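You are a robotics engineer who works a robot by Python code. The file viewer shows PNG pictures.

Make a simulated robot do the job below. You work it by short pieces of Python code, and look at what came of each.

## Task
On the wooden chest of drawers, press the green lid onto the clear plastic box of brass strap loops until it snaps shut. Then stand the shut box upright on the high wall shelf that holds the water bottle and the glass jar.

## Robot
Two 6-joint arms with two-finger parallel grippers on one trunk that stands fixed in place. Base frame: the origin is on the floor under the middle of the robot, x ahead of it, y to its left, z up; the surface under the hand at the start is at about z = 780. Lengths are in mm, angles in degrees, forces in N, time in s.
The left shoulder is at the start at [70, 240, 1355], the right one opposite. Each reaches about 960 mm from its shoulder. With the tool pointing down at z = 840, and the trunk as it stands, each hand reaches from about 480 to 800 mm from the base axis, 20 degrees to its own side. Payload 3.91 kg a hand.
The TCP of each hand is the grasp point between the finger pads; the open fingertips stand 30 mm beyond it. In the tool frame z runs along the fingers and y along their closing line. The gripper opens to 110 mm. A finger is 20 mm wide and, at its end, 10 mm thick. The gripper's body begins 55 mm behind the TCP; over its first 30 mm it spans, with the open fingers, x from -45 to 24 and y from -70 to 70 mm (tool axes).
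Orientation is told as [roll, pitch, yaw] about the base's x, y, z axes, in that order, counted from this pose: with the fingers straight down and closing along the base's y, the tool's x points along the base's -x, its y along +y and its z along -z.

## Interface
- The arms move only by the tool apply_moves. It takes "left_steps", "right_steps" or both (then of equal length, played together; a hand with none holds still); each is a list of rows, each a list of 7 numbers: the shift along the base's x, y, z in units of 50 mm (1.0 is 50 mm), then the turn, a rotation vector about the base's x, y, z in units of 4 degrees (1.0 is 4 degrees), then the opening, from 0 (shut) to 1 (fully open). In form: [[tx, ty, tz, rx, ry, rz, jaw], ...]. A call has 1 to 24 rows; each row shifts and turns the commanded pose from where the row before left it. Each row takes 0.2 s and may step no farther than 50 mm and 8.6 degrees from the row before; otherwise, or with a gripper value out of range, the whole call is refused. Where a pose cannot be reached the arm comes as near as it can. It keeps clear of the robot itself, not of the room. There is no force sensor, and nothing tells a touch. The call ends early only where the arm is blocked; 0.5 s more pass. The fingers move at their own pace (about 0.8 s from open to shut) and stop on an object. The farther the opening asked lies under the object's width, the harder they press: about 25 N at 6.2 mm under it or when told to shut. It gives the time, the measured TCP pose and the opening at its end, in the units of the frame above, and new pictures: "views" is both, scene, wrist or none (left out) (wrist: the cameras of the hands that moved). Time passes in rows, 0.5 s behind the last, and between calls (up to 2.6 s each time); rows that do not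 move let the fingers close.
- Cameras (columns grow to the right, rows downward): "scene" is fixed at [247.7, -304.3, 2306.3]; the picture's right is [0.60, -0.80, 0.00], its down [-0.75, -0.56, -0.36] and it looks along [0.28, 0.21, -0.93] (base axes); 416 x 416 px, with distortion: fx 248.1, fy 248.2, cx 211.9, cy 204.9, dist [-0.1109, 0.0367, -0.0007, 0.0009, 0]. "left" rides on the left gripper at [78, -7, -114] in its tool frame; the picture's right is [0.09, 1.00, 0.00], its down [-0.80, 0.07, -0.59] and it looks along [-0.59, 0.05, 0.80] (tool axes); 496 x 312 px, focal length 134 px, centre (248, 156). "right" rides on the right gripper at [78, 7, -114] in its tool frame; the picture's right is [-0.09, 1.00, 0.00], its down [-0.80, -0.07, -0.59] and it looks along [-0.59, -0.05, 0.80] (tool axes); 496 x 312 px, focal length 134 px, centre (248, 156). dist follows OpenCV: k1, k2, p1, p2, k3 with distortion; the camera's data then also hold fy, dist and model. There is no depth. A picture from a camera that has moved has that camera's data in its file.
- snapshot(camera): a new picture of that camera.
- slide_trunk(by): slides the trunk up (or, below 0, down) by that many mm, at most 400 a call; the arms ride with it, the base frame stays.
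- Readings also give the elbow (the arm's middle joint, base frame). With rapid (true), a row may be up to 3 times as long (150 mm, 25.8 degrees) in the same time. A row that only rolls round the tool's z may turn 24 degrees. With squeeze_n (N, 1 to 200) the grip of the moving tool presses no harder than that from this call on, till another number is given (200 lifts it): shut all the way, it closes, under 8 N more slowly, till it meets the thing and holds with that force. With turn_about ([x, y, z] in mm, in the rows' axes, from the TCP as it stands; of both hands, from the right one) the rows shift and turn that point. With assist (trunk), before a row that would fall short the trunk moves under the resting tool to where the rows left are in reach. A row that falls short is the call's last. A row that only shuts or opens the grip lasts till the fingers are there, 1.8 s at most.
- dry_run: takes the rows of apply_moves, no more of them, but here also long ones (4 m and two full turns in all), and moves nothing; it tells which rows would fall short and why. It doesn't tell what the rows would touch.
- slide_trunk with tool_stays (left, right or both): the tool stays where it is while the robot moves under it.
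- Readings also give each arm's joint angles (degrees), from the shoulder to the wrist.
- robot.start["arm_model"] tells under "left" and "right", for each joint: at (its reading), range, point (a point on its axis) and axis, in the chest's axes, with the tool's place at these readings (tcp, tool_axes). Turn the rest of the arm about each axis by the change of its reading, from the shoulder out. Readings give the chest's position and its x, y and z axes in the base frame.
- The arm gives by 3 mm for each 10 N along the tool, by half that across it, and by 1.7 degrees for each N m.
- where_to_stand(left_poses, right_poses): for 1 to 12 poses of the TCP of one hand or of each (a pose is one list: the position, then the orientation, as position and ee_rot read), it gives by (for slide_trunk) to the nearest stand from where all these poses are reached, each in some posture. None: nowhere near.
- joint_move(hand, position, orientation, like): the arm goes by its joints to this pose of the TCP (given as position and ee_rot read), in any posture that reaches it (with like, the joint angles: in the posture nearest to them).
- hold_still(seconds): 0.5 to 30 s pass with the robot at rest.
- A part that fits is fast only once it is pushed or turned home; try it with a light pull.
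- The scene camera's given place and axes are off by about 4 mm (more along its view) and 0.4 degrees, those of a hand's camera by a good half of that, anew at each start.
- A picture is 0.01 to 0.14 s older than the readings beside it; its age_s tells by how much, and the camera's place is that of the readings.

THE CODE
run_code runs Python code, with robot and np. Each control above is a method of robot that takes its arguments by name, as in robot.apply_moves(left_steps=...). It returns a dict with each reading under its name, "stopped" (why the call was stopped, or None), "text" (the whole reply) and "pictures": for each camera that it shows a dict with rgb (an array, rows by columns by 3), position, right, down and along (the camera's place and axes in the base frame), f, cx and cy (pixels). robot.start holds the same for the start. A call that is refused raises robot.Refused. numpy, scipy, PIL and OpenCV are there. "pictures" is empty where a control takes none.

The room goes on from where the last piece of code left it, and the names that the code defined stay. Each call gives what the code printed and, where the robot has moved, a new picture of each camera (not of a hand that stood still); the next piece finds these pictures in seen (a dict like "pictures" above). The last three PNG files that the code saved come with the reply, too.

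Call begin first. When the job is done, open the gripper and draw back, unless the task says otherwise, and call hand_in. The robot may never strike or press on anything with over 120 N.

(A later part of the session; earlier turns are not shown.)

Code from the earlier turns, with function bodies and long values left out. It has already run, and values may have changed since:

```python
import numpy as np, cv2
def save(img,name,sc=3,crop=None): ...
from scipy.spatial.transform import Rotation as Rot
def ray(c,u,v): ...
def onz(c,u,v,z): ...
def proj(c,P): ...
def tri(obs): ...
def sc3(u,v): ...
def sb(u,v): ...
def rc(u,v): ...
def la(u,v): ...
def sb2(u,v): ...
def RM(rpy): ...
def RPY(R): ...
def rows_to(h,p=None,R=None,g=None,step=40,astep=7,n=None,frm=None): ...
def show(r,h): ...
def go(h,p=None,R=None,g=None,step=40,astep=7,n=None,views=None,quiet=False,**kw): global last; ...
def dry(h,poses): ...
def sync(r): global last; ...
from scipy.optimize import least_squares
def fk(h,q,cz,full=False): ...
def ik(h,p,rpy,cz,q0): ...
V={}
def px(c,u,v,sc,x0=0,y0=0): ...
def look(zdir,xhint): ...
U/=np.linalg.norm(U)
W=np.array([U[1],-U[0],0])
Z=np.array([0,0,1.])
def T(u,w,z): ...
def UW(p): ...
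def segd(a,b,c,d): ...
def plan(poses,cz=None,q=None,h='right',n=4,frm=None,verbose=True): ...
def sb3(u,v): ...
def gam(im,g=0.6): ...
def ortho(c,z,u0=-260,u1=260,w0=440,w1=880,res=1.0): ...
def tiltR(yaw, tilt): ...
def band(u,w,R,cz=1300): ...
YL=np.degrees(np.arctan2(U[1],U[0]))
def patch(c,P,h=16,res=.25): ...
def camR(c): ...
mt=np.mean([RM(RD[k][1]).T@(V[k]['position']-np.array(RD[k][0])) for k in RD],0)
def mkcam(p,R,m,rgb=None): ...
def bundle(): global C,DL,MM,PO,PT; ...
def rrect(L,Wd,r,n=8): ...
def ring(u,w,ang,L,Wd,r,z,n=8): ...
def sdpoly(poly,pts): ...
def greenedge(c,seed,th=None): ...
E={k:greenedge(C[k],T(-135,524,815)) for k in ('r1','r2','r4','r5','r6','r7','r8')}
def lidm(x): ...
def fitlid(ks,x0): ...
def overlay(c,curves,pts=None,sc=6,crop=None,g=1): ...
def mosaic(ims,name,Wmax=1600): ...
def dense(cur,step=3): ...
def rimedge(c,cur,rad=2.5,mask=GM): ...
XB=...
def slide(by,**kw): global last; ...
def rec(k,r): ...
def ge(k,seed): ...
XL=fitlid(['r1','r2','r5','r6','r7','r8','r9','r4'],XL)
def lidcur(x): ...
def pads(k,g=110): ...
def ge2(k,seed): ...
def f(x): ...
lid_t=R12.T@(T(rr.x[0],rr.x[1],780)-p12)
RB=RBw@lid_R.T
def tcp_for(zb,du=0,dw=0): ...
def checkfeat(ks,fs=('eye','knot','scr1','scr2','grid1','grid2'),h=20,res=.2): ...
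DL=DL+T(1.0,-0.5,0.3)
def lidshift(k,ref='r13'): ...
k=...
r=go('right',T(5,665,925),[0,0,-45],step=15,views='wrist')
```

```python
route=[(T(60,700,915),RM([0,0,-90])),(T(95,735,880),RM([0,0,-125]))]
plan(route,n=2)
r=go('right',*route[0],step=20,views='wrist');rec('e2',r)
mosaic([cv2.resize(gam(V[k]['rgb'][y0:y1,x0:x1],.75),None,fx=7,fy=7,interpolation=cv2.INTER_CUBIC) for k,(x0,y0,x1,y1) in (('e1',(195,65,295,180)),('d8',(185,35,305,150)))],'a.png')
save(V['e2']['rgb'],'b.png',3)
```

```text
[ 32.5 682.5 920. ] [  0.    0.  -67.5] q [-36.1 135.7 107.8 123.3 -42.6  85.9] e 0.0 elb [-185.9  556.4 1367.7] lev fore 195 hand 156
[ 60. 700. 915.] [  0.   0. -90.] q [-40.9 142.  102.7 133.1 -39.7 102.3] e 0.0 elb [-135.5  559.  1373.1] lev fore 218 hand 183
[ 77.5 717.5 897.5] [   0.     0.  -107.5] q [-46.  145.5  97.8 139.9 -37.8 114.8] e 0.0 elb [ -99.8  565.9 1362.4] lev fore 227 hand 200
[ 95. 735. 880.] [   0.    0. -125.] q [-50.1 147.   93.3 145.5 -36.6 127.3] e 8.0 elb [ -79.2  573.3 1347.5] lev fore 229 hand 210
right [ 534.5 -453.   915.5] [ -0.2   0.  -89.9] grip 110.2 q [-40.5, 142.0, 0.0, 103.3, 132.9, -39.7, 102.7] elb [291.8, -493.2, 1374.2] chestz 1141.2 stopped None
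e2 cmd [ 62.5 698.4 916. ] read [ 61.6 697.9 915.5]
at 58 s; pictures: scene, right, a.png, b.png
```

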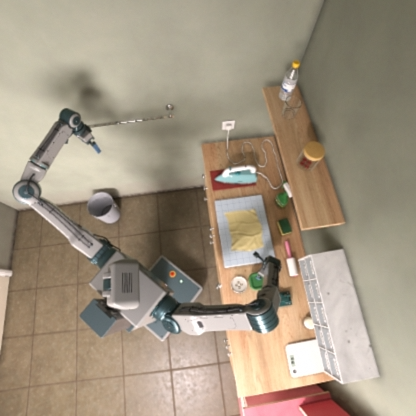

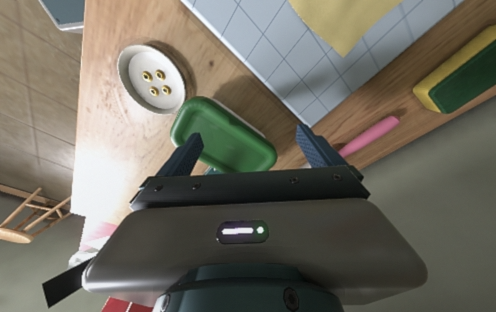

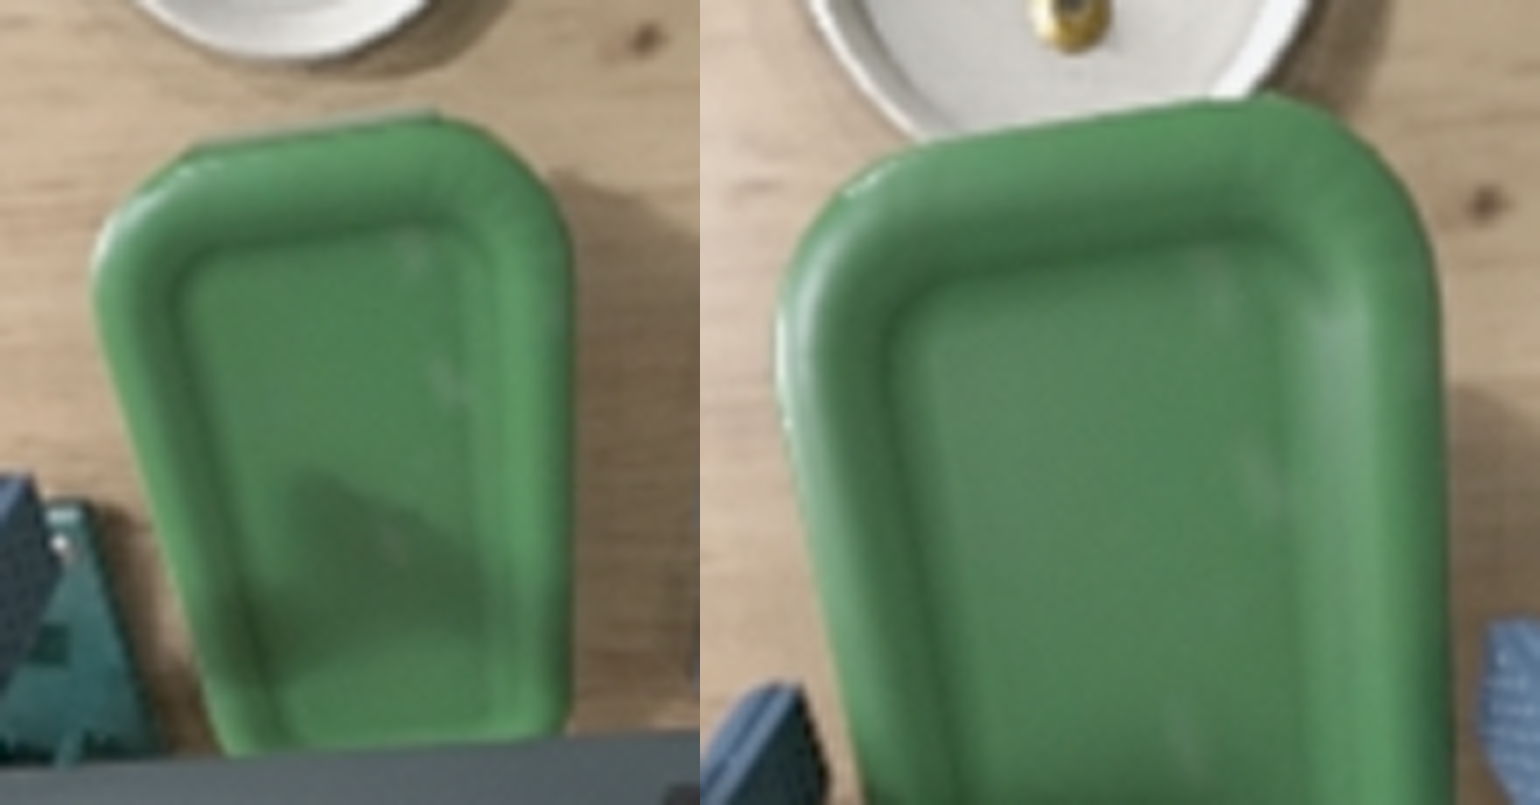

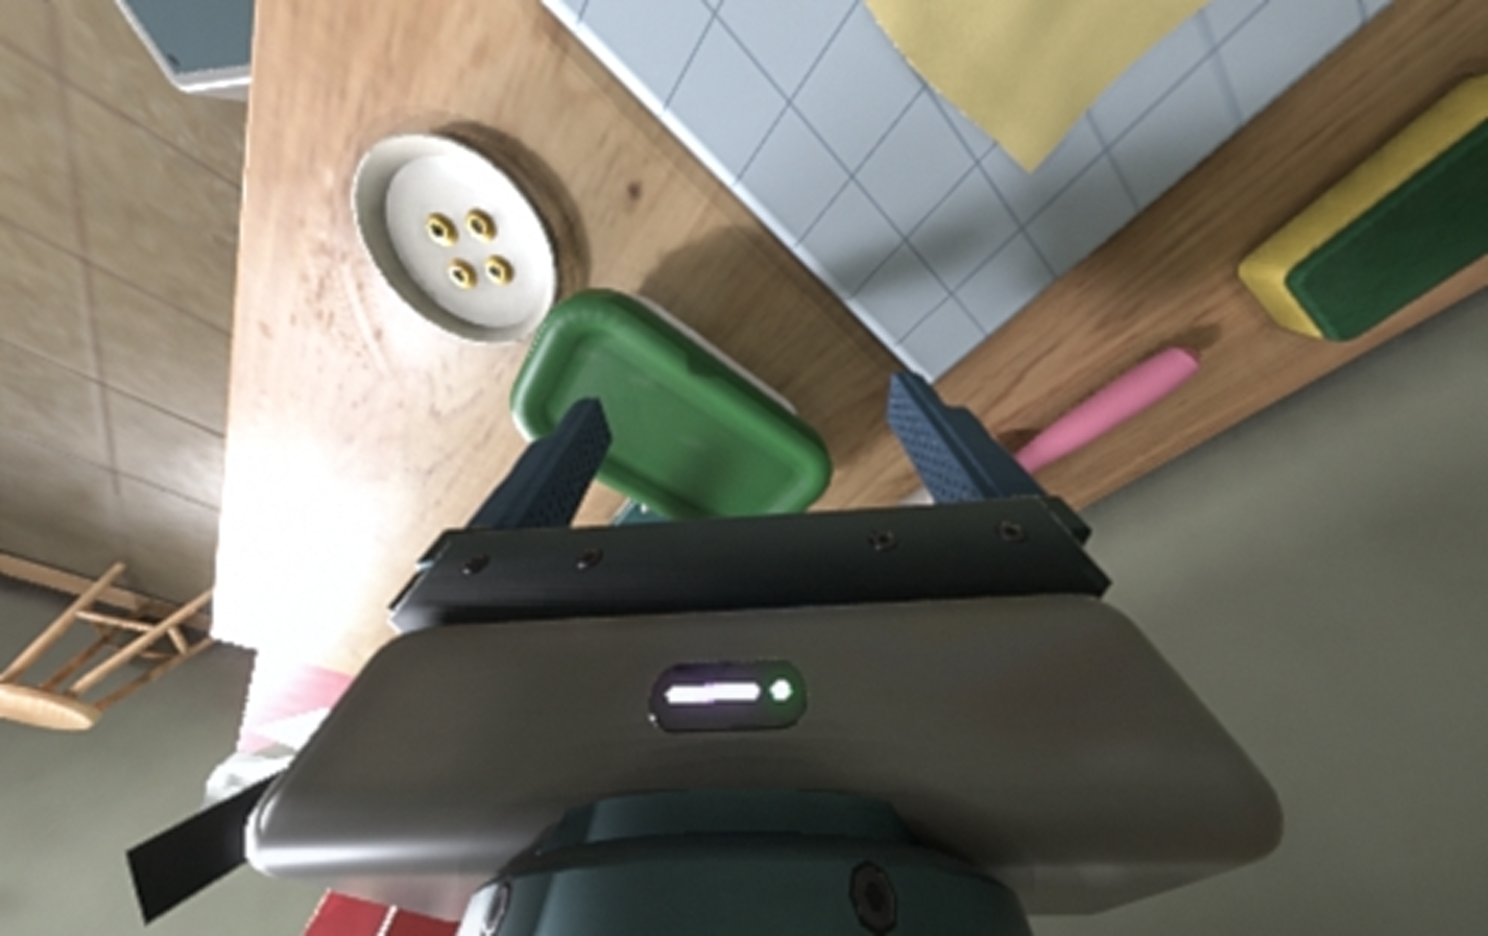

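```python
def lidpts(x):
    y=XL.copy();y[:3]=0;A,B=lidm(y);A=np.array([UW(p) for p in A])-[0,0,800]
    Rr=Rot.from_euler('xyz',[x[3],x[4],x[5]],degrees=True).as_matrix()  # local x = length
    A=A@Rr.T+[x[0],x[1],x[2]+20]
    return A[:,:1]*U+A[:,1:2]*W+A[:,2:]*Z
def fit6(ks,x0=(4.4,700,826,0,0,89.5),name='a.png'):
    for k in ks: E[k]=ge(k,T(x0[0],x0[1]-30,x0[2]+25))
    def res(x):
        A=lidpts(x);return np.concatenate([sdpoly(proj(C[k],A),E[k]) for k in ks])
    r=least_squares(res,x0,loss='cauchy',f_scale=.3);x=r.x
    print('u,w,zb',x[:3],'roll(+: -u side up) %.2f pitch(+: near end up) %.2f yaw %.2f'%tuple(x[3:]),'res',np.median(abs(r.fun)).round(2))
    A=lidpts(x);mosaic([overlay(C[k],[A[:32],A[64:]],E[k],5) for k in ks],name);return x
X6=fit6(['d8','e0','e1','e2'])
```

```text
u,w,zb [  4.3 700.4 821. ] roll(+: -u side up) -0.96 pitch(+: near end up) 0.57 yaw 87.33 res 0.33
at 58 s; pictures: a.png
```

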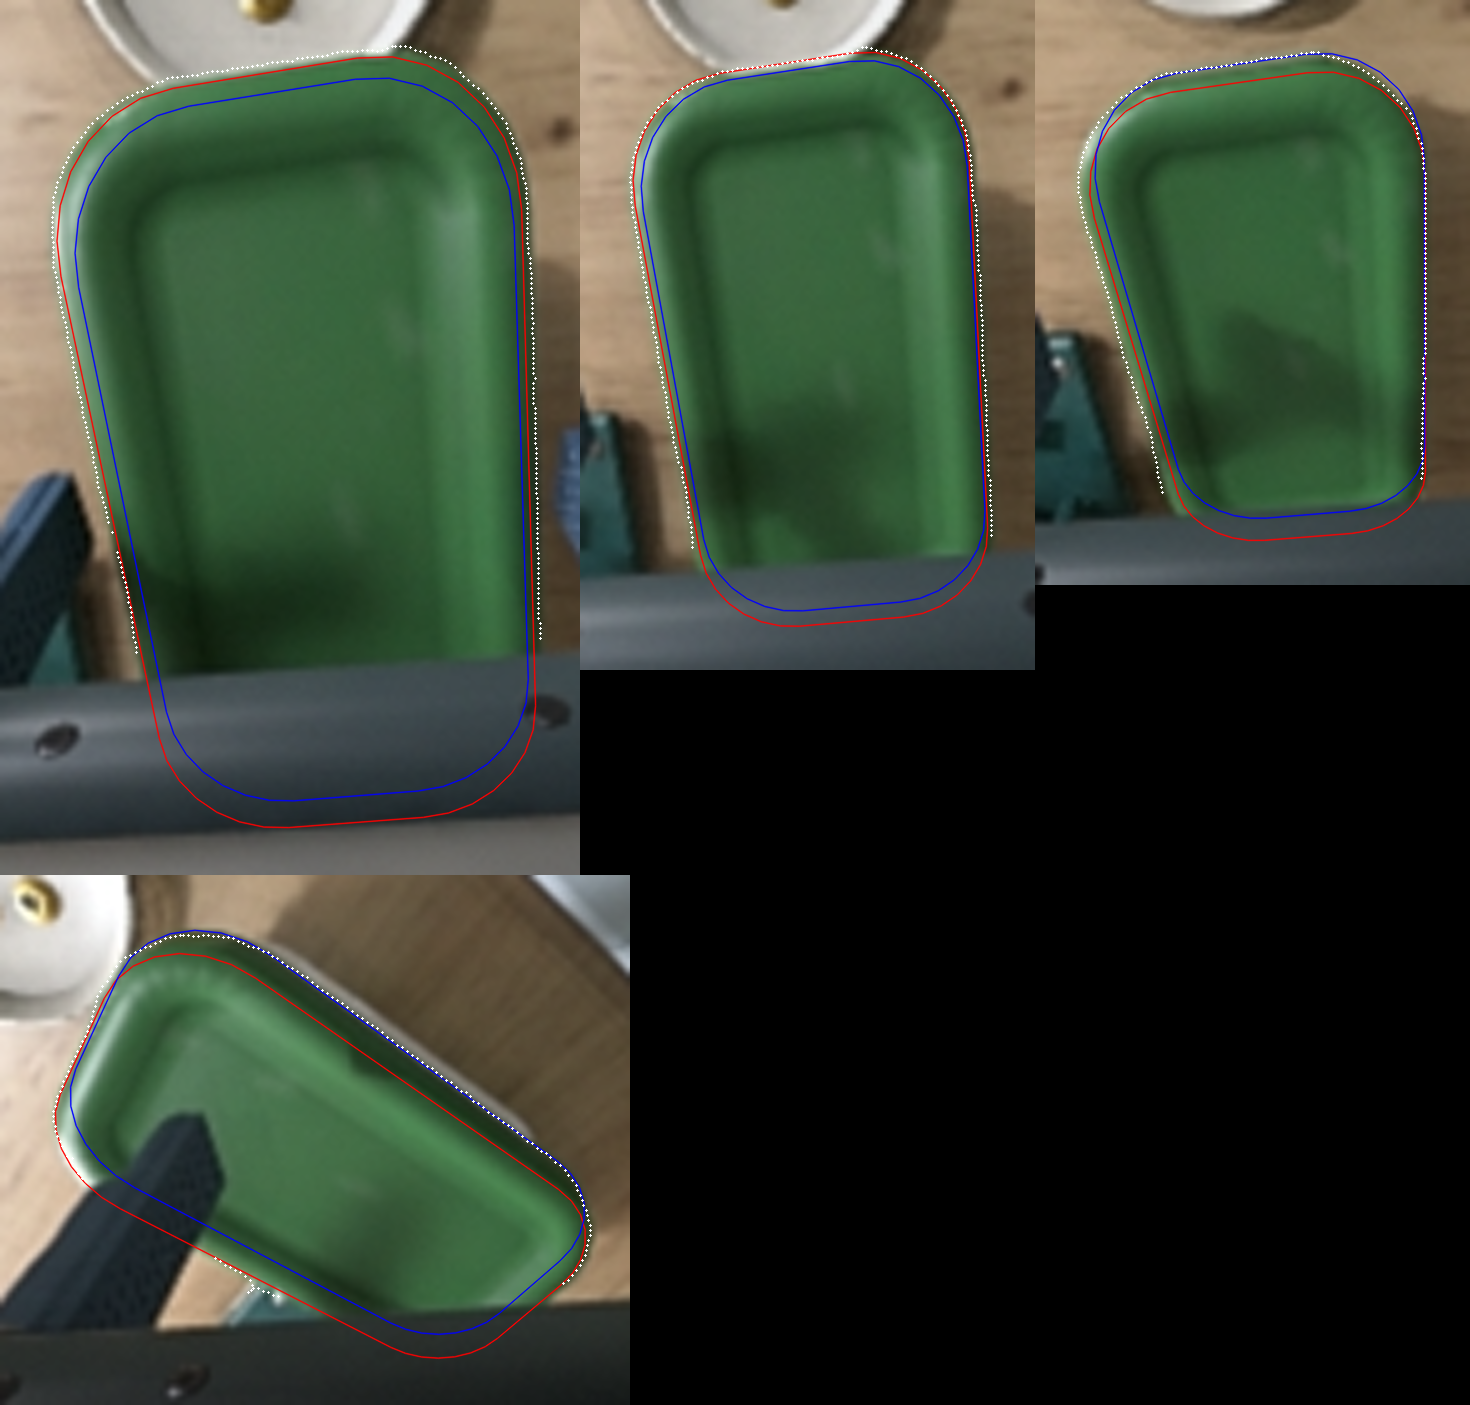

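```python
Rs=tiltR(-135.3,-30)
route=[(T(100,770,930),tiltR(-120,0)),(T(95,790,900),Rs),(T(90,790,865),Rs)]
plan(route,n=2);dry('right',route)
for p,R in route: print(UW(p+R@mt),UW(p-190*R[:,2]))
```

```text
[ 80.  735.  922.5] [   0.    0. -105.] q [-44.4 145.6  94.6 142.7 -41.9 108.9] e 0.0 elb [-103.4  561.3 1369.8] lev fore 245 hand 204
[100. 770. 930.] [   0.    0. -120.] q [-47.3 147.   86.8 149.7 -44.8 116.9] e 9.5 elb [ -86.5  566.1 1360.6] lev fore 263 hand 221
[ 97.5 780.  915. ] [  -1.   -15.  -127.4] q [-49.6 147.   85.6 138.9 -50.5 131.3] e 50.0 elb [ -80.6  571.9 1350.1] lev fore 255 hand 185
[ 95. 790. 900.] [  -0.   -30.  -135.3] q [-52.8 147.   83.1 131.8 -58.1 142.2] e 90.4 elb [ -72.5  579.9 1334.2] lev fore 246 hand 148
[ 92.5 790.  882.5] [  -0.   -30.  -135.3] q [-54.7 147.   82.8 131.8 -56.6 142.5] e 89.7 elb [ -68.3  584.1 1325. ] lev fore 238 hand 143
[ 90. 790. 865.] [  -0.   -30.  -135.3] q [-56.5 147.   82.4 131.8 -55.1 142.7] e 89.2 elb [ -64.2  588.1 1315.5] lev fore 230 hand 139
right hand would fall short: row 1, 2, 3 (row 1: joint 2 at its end (1 is at the shoulder); short by 22.0 mm and 8.0 degrees; the last pose is in reach with the trunk moved by 150.0 mm; with assist the robot looks for a place from which the rows are in reach)
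[ 176.7  756.  1043.2] [ 100.  770. 1120.]
[218.9 796.7 959.2] [ 190.   790.  1064.5]
[213.9 796.7 924.2] [ 185.   790.  1029.5]
at 58 s; pictures: scene
```

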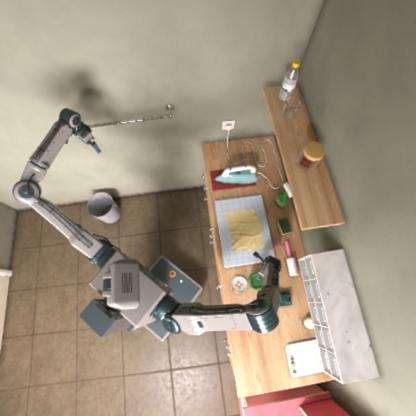

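```python
ims=[]
for k,z in (('r4',782),('e2',782),('r3',838),('e1',838)):
    im=gam(ortho(C[k],z,-70,80,590,810,.4)[0],.8).copy()
    for uu in range(-60,80,20): cv2.line(im,(int((uu+70)/.4),0),(int((uu+70)/.4),12),(255,0,0),1);cv2.line(im,(int((uu+70)/.4),538),(int((uu+70)/.4),550),(255,0,0),1)
    if z>800:
        p=np.array([UW(q) for q in ring(*XB)]);cv2.polylines(im,[np.round((p[:,:2]-[-70,590])/.4).astype(np.int32)],True,(255,0,0),1)
    else: cv2.line(im,(int(114/.4),0),(int(114/.4),550),(255,0,0),1)
    ims.append(im)
mosaic(ims,'a.png')
```

```text
at 58 s; pictures: a.png
```

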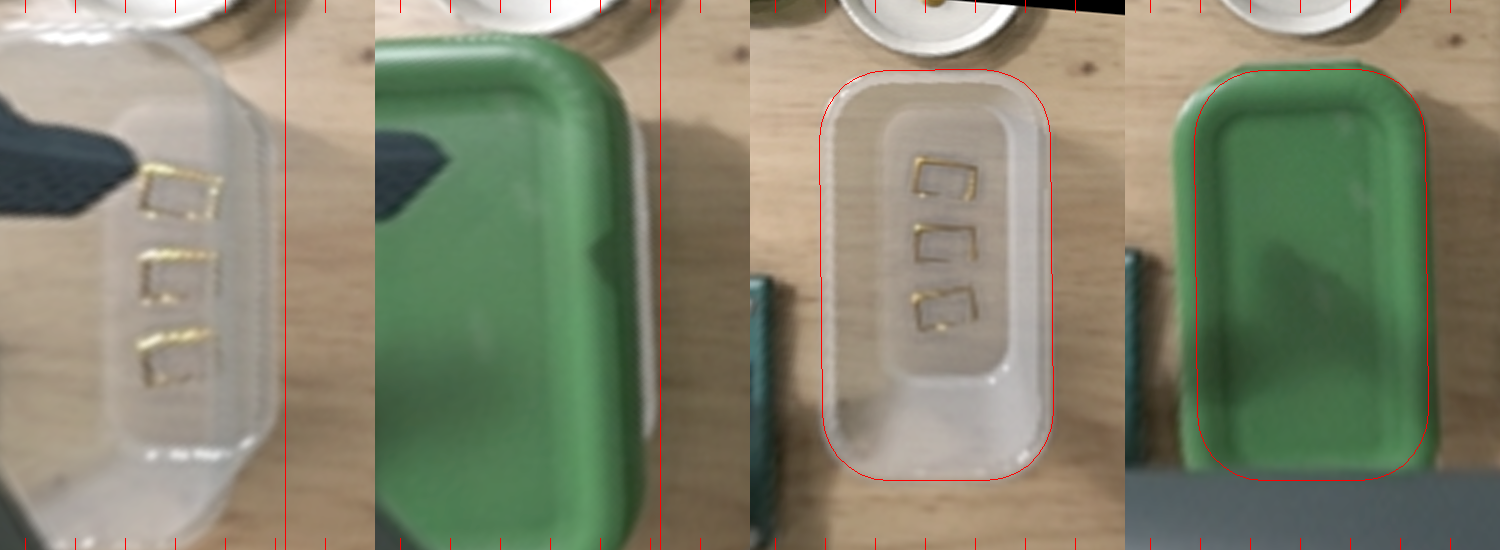

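```python
for tl,p in [(-40,T(0,670,900)),(-50,T(-10,680,895)),(-50,T(-20,660,895)),(-60,T(-20,670,895))]:
    R=tiltR(-45,tl);print('cam',UW(p+R@mt),'wrist',UW(p-190*R[:,2]))
    plan([(T(5,690,915),tiltR(-45,0)),(p,R)],n=2)
```

```text
cam [  6.  537.7 936.8] wrist [  -0.7  547.9 1045.5]
[ 32.5 695.  915. ] [  0.    0.  -67.5] q [-37.7 136.  105.4 125.1 -42.3  83.5] e 0.0 elb [-179.7  560.3 1363.5] lev fore 195 hand 156
[  5. 690. 915.] [  0.   0. -45.] q [-33.7 129.1 107.9 117.  -46.5  64.2] e 0.0 elb [-228.8  558.8 1346.1] lev fore 173 hand 128
[  2.5 680.  907.5] [ -0. -20. -45.] q [-31.6 126.  120.9  74.9 -45.5 101. ] e 0.0 elb [-250.2  556.6 1336.9] lev fore 148 hand 127
[  0. 670. 900.] [ -0. -40. -45.] q [-38.3 128.3 130.5  39.  -58.1 134.3] e 0.0 elb [-222.2  570.5 1329.2] lev fore 142 hand 129
cam [ -4.  543.3 908.3] wrist [ -10.8  534.5 1017.1]
[ 32.5 695.  915. ] [  0.    0.  -67.5] q [-37.7 136.  105.4 125.1 -42.3  83.5] e 0.0 elb [-179.7  560.3 1363.5] lev fore 195 hand 156
[  5. 690. 915.] [  0.   0. -45.] q [-33.7 129.1 107.9 117.  -46.5  64.2] e 0.0 elb [-228.8  558.8 1346.1] lev fore 173 hand 128
[ -2.5 685.  905. ] [  0. -25. -45.] q [-31.9 124.3 122.7  65.2 -48.  107.7] e 0.0 elb [-258.4  558.6 1327.4] lev fore 139 hand 122
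[-10. 680. 895.] [  0. -50. -45.] q [-43.3 127.4 131.6  26.1 -67.8 142.5] e 0.0 elb [-216.4  581.9 1309.6] lev fore 128 hand 118
cam [-14.  523.3 908.3] wrist [ -20.8  514.5 1017.1]
[ 32.5 695.  915. ] [  0.    0.  -67.5] q [-37.7 136.  105.4 125.1 -42.3  83.5] e 0.0 elb [-179.7  560.3 1363.5] lev fore 195 hand 156
[  5. 690. 915.] [  0.   0. -45.] q [-33.7 129.1 107.9 117.  -46.5  64.2] e 0.0 elb [-228.8  558.8 1346.1] lev fore 173 hand 128
[ -7.5 675.  905. ] [  0. -25. -45.] q [-30.5 121.9 124.6  63.8 -50.6 107.8] e 0.0 elb [-273.1  557.  1318.6] lev fore 136 hand 117
[-20. 660. 895.] [  0. -50. -45.] q [-42.5 123.8 135.1  24.4 -71.7 141. ] e 0.0 elb [-238.2  580.9 1297.1] lev fore 131 hand 114
cam [-14.  533.1 884.4] wrist [-20.9 505.5 990. ]
[ 32.5 695.  915. ] [  0.    0.  -67.5] q [-37.7 136.  105.4 125.1 -42.3  83.5] e 0.0 elb [-179.7  560.3 1363.5] lev fore 195 hand 156
[  5. 690. 915.] [  0.   0. -45.] q [-33.7 129.1 107.9 117.  -46.5  64.2] e 0.0 elb [-228.8  558.8 1346.1] lev fore 173 hand 128
[ -7.5 680.  905. ] [  0. -30. -45.] q [-31.8 122.3 125.9  55.6 -52.5 114.5] e 0.0 elb [-268.7  559.6 1317.4] lev fore 134 hand 118
[-20. 670. 895.] [ -0. -60. -45.] q [-49.7 128.7 134.5  15.9 -81.  151. ] e 0.0 elb [-196.   594.1 1292.6] lev fore 127 hand 111
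at 58 s; pictures: none, as the robot has not moved
```

```python
route=[(T(5,690,915),tiltR(-45,0)),(T(2,690,910),tiltR(-45,-35)),(T(0,690,893),tiltR(-45,-58))]
dry('right',route)
for i,(p,R) in enumerate(route):
    r=go('right',p,R,step=20,astep=5,views='wrist');rec('f%d'%i,r)
save(V['f1']['rgb'],'a.png',3);save(V['f2']['rgb'],'b.png',3)
```

```text
every row is in reach
right [ 488.5 -484.2  915.3] [  0.    0.2 -45.1] grip 110.2 q [-33.3, 129.1, 0.0, 108.4, 116.9, -46.5, 64.7] elb [228.8, -558.2, 1348.2] chestz 1141.4 stopped None
f0 cmd [  7.5 688.4 916. ] read [  6.9 687.8 915.3]
right [ 486.8 -486.   911.4] [  0.2 -35.  -45.2] grip 110.2 q [-34.0, 126.7, 0.0, 126.5, 49.3, -52.5, 123.2] elb [225.3, -568.1, 1333.9] chestz 1141.4 stopped None
f1 cmd [  4.5 688.4 911. ] read [  4.5 687.9 911.4]
right [ 486.1 -487.5  895. ] [  0.4 -58.  -45.5] grip 110.2 q [-49.4, 134.7, 0.0, 131.0, 20.8, -74.4, 153.9] elb [303.6, -534.0, 1316.7] chestz 1142.2 stopped None
f2 cmd [  2.5 688.4 894. ] read [  2.9 688.4 895. ]
at 64 s; pictures: scene, right, a.png, b.png
```

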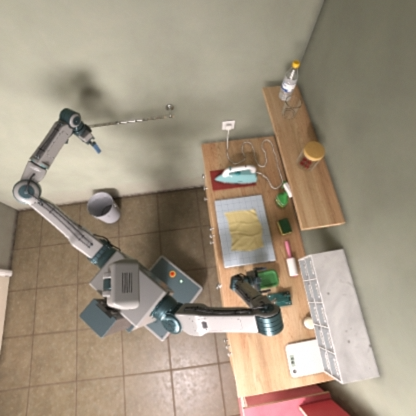

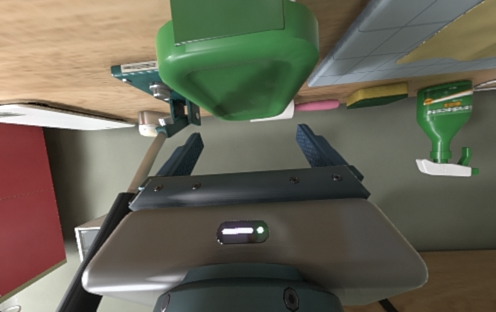

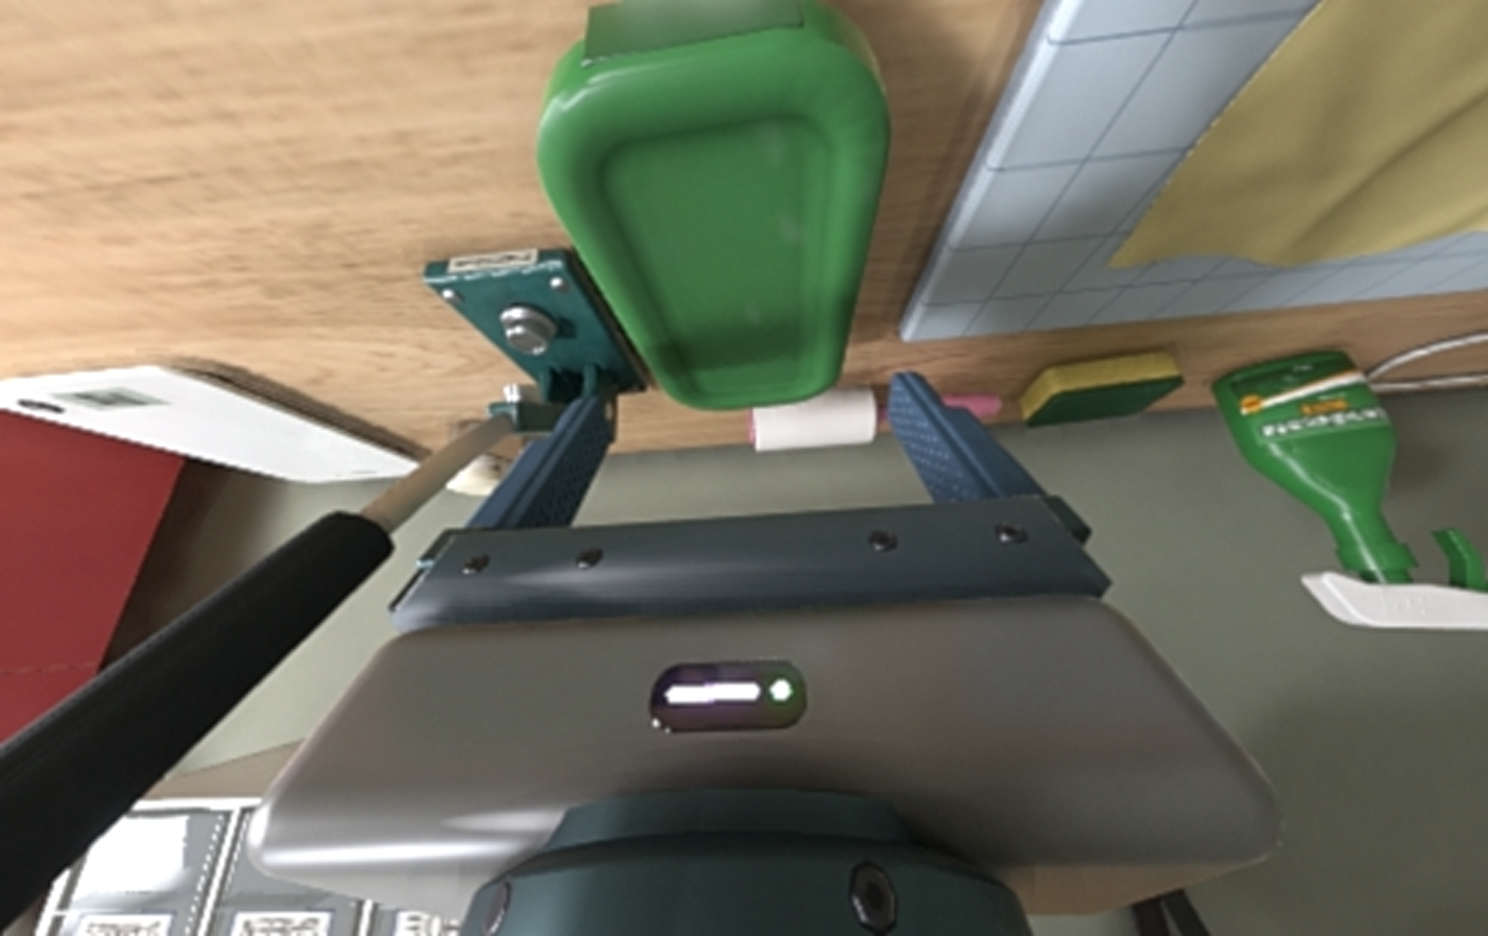

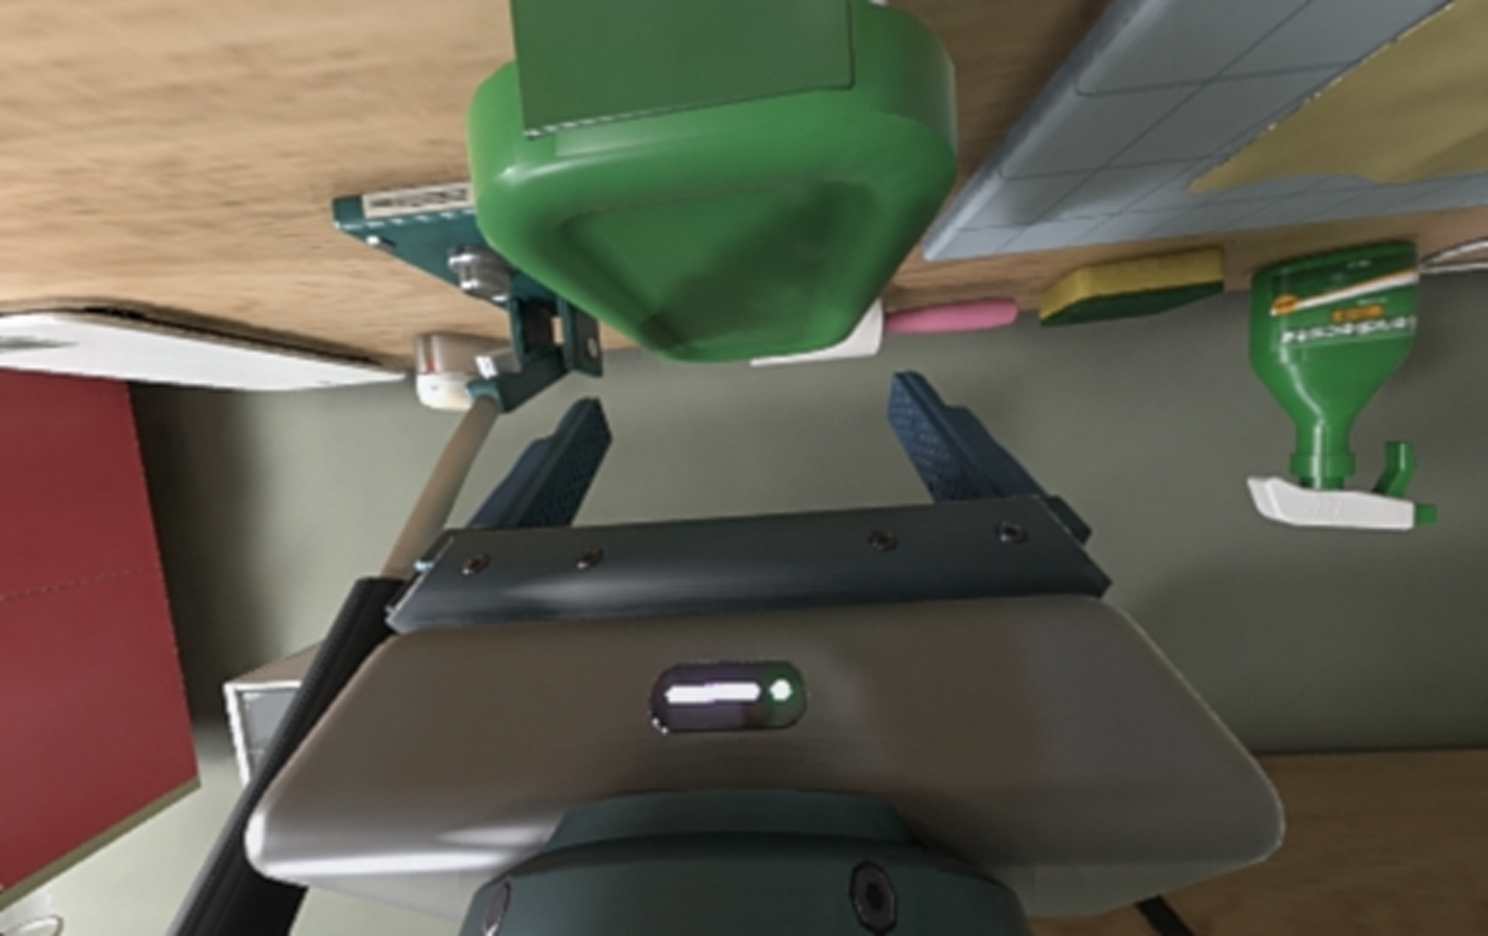

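```python
REF=(T(-12,650,890),tiltR(-45,-55))
plan([REF],n=1)
r=go('right',*REF,step=15,astep=5,views='wrist');rec('f3',r)
save(gam(V['f3']['rgb'],.75),'a.png',8,(170,0,340,135))
```

```text
[-12. 650. 890.] [  0. -55. -45.] q [-49.7 132.5 136.2  20.5 -77.3 153.8] e 0.0 elb [-171.9  592.5 1307.4] lev fore 144 hand 126
right [ 447.5 -468.6  891. ] [  0.2 -55.3 -45.2] grip 110.2 q [-49.5, 133.1, 0.0, 136.9, 20.6, -77.9, 154.6] elb [296.4, -538.7, 1310.9] chestz 1141.1 stopped None
f3 cmd [ -9.5 648.4 891. ] read [-11.3 647.9 891. ]
at 65 s; pictures: scene, right, a.png
```

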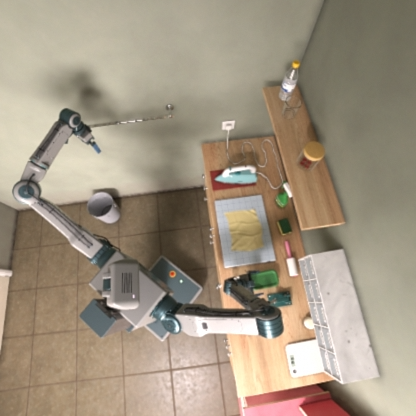

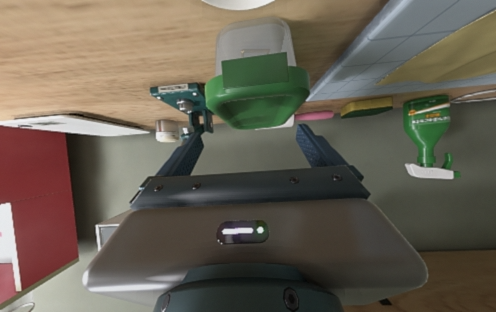

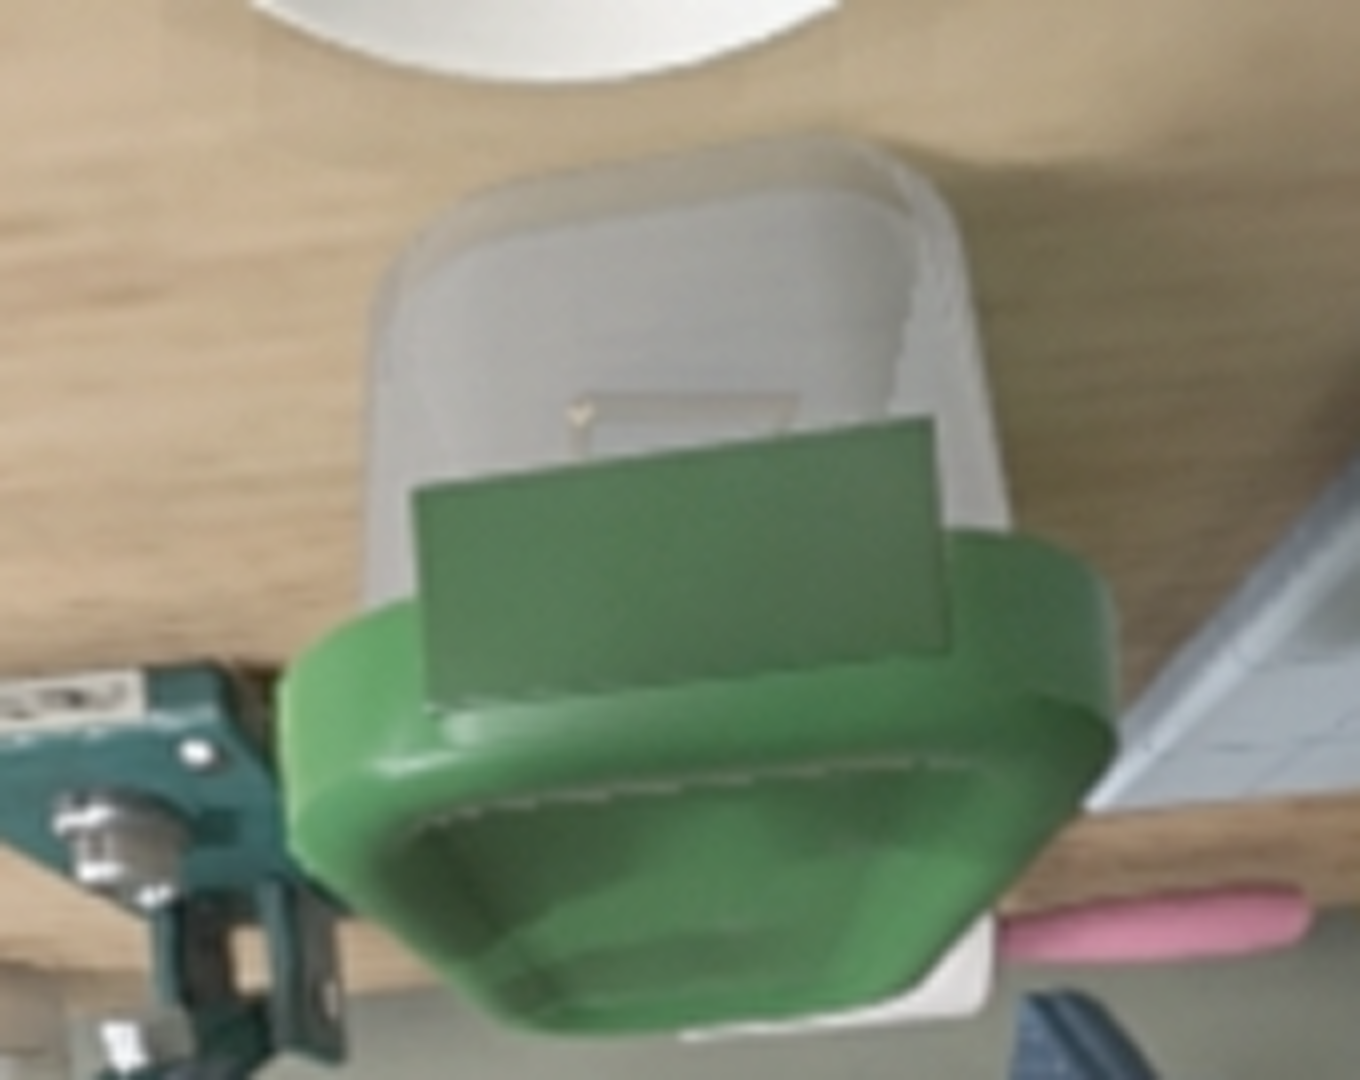

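```python
r=go('right',T(2,690,912),tiltR(-45,-35),step=20,astep=5,quiet=True)
RV=tiltR(YL-87.3,0)
r=go('right',T(4.3,700.4,905)-DL,RV,g=0.0,step=20,astep=5)
r=go('right',g=0.0,views='wrist');rec('p0',r)
def press(u,w,zs,R=None,tag='p'):
    out=[]
    for z in zs:
        r=go('right',T(u,w,z)-DL,R,step=3,quiet=True,views='wrist')
        p=UW(np.array(r['right_position']));out.append(r['pictures']['right']['rgb'])
        print('cmd z %.1f read'%z,p,np.array(r['right_ee_rot']),'give %.1f'%(p[2]-z),'grip',r['right_grip_width'])
        if r['stopped'] or p[2]-z>22: break
    return out
o=press(4.3,700.4,[886,880,876,872,868,864,860])
save(np.hstack([o[0][30:200,150:350],o[-1][30:200,150:350]]),'a.png',4)
```

```text
right [ 495.9 -495.5  904.6] [  0.2   0.  -42.9] grip 0.0 q [-35.2, 128.9, 0.0, 106.2, 117.7, -45.6, 60.4] elb [235.9, -557.6, 1340.3] chestz 1141.1 stopped None
right [ 495.4 -495.5  904.9] [  0.2  -0.1 -42.9] grip 0.0 q [-35.2, 128.9, 0.0, 106.2, 117.7, -45.6, 60.4] elb [235.9, -557.6, 1340.3] chestz 1141.9 stopped None
p0 cmd [  4.3 700.4 905. ] read [  3.9 700.7 904.9]
cmd z 886.0 read [  2.5 700.3 886.8] [  0.2  -0.1 -42.9] give 0.8 grip 0.0
cmd z 880.0 read [  3.9 700.4 880. ] [  0.1  -0.1 -42.9] give 0.0 grip 0.0
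cmd z 876.0 read [  3.  699.7 876.1] [  0.1  -0.1 -42.9] give 0.1 grip 0.0
cmd z 872.0 read [  2.2 699.5 872.8] [  0.1  -0.1 -42.9] give 0.8 grip 0.0
cmd z 868.0 read [  2.2 699.5 872.7] [  0.2  -0.2 -42.9] give 4.7 grip 0.0
cmd z 864.0 read [  2.3 699.5 872.6] [  0.2  -0.3 -42.9] give 8.6 grip 0.0
cmd z 860.0 read [  2.4 699.3 872.5] [  0.   -0.5 -42.8] give 12.5 grip 0.0
at 75 s; pictures: scene, right, left, a.png
```

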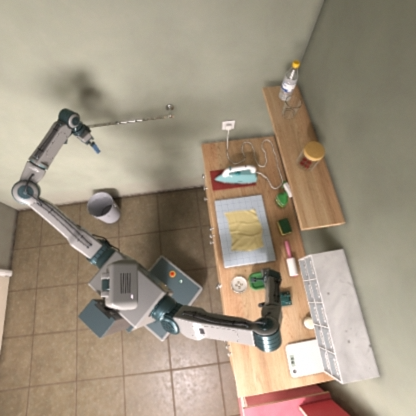

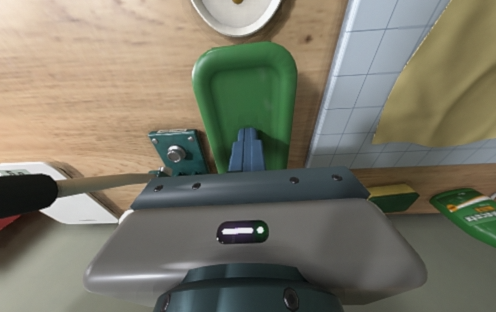

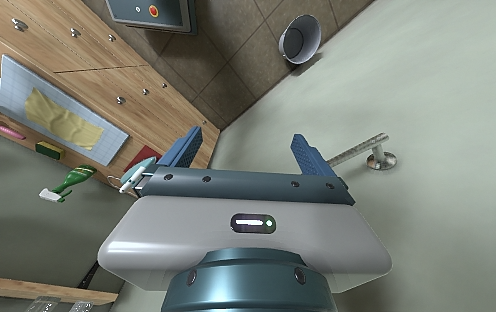

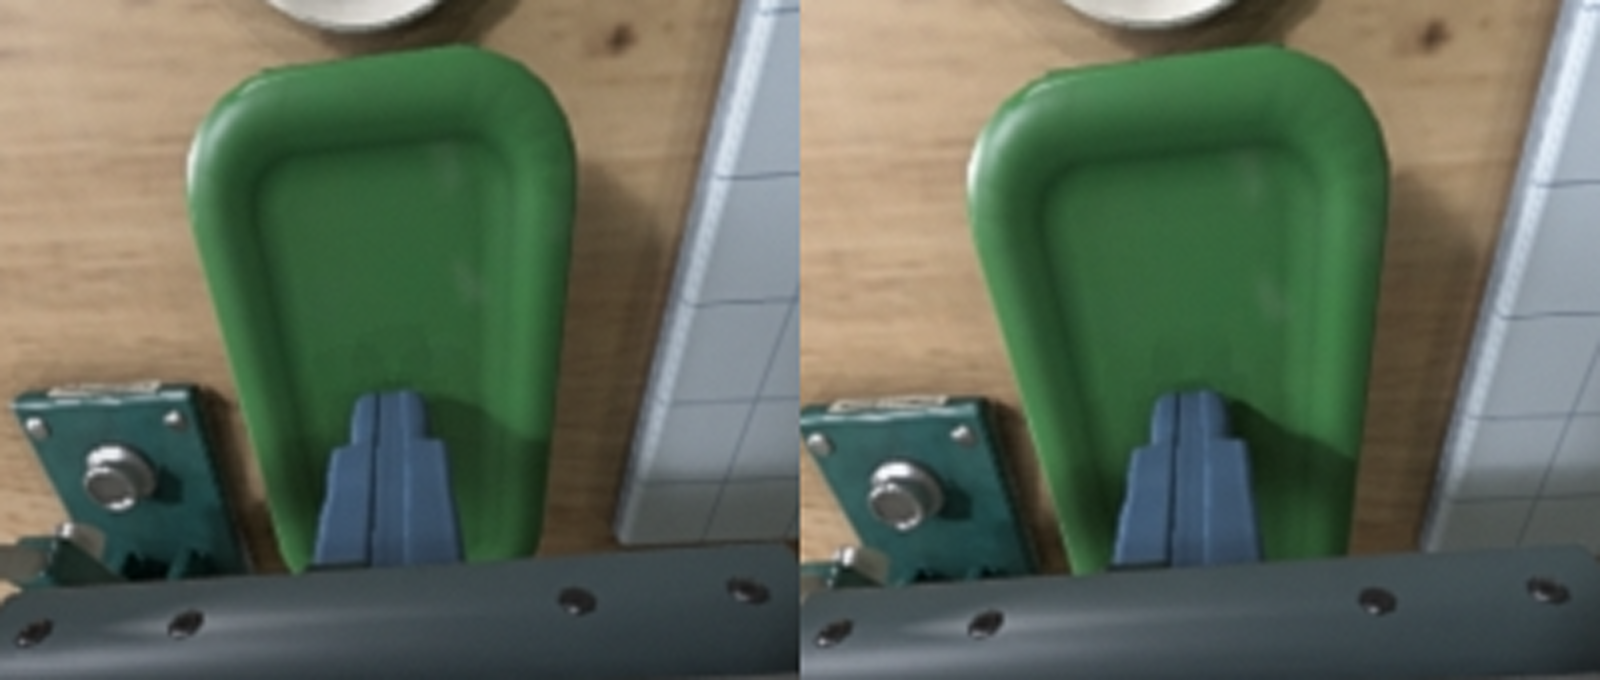

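```python
o2=press(4.3,700.4,[857,854,851.5])
save(np.hstack([o[3][30:200,150:350],o2[-1][30:200,150:350]]),'a.png',4)
o3=press(4.3,700.4,[866,872,885])
```

```text
cmd z 857.0 read [  2.5 699.3 872.4] [ -0.1  -0.6 -42.8] give 15.4 grip 0.0
cmd z 854.0 read [  2.6 699.3 872.3] [  0.   -0.5 -42.8] give 18.3 grip 0.0
cmd z 851.5 read [  2.8 699.2 872.5] [  0.1  -0.5 -42.8] give 21.0 grip 0.0
cmd z 866.0 read [  2.9 699.4 872.8] [  0.3  -0.2 -42.9] give 6.8 grip 0.0
cmd z 872.0 read [  2.6 699.5 873. ] [  0.4  -0.1 -42.9] give 1.0 grip 0.0
cmd z 885.0 read [  3.  698.7 884.7] [  0.2   0.  -42.9] give -0.3 grip 0.0
at 80 s; pictures: scene, right, left, a.png
```

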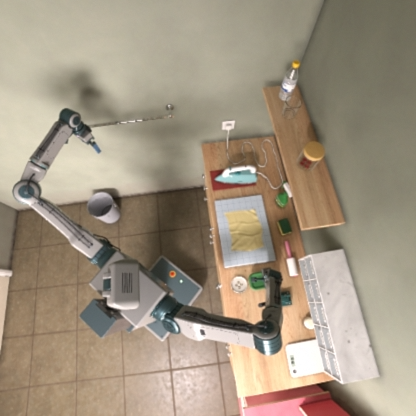

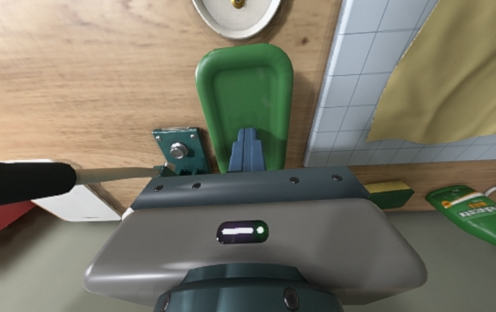

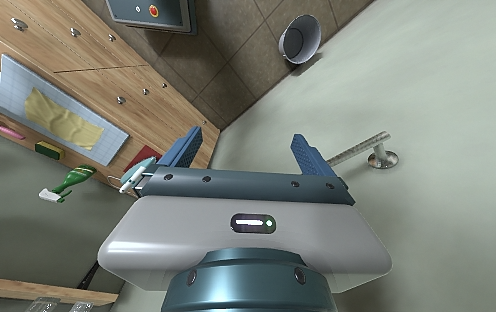

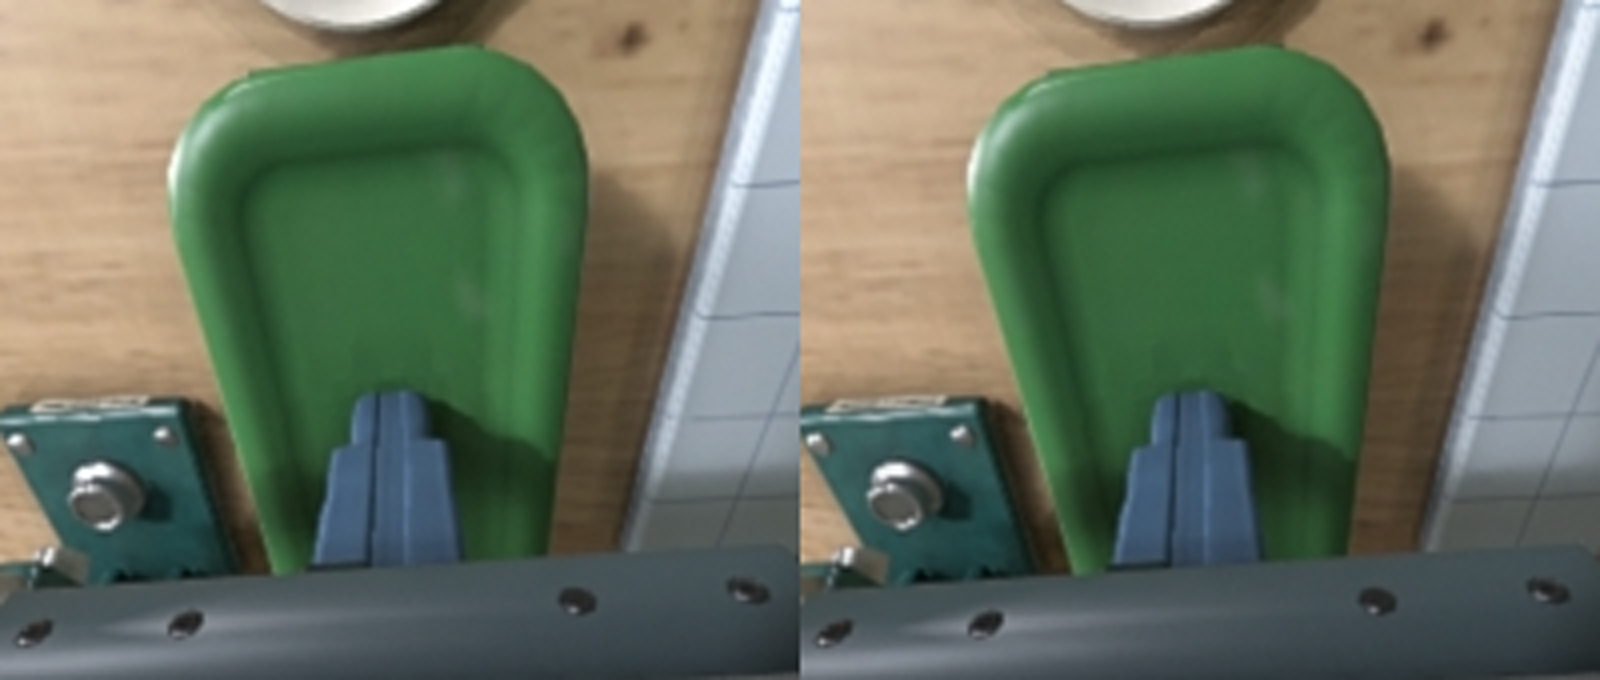

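```python
r=go('right',T(2,690,912),tiltR(-45,-35),g=1.0,step=20,astep=5,views='wrist');rec('g1',r)
r=go('right',*REF,step=15,astep=5,views='wrist');rec('g3',r)
a=gam(V['f3']['rgb'],.75)[0:135,185:325];b=gam(V['g3']['rgb'],.75)[0:135,185:325]
save(np.hstack([a,b]),'a.png',6)
```

```text
right [ 487.7 -487.   914.5] [  0.3 -35.  -45.4] grip 109.7 q [-33.5, 126.8, 0.0, 126.6, 49.9, -52.7, 122.9] elb [223.7, -566.8, 1336.2] chestz 1141.9 stopped None
g1 cmd [  4.5 688.4 913. ] read [  4.4 689.2 914.5]
right [ 448.9 -468.8  890.2] [  0.  -55.1 -45.3] grip 109.7 q [-49.5, 133.1, 0.0, 136.7, 20.8, -77.8, 154.5] elb [298.6, -538.0, 1310.4] chestz 1141.9 stopped None
g3 cmd [ -9.5 648.4 891. ] read [-10.4 649.  890.2]
at 84 s; pictures: scene, right, a.png
```

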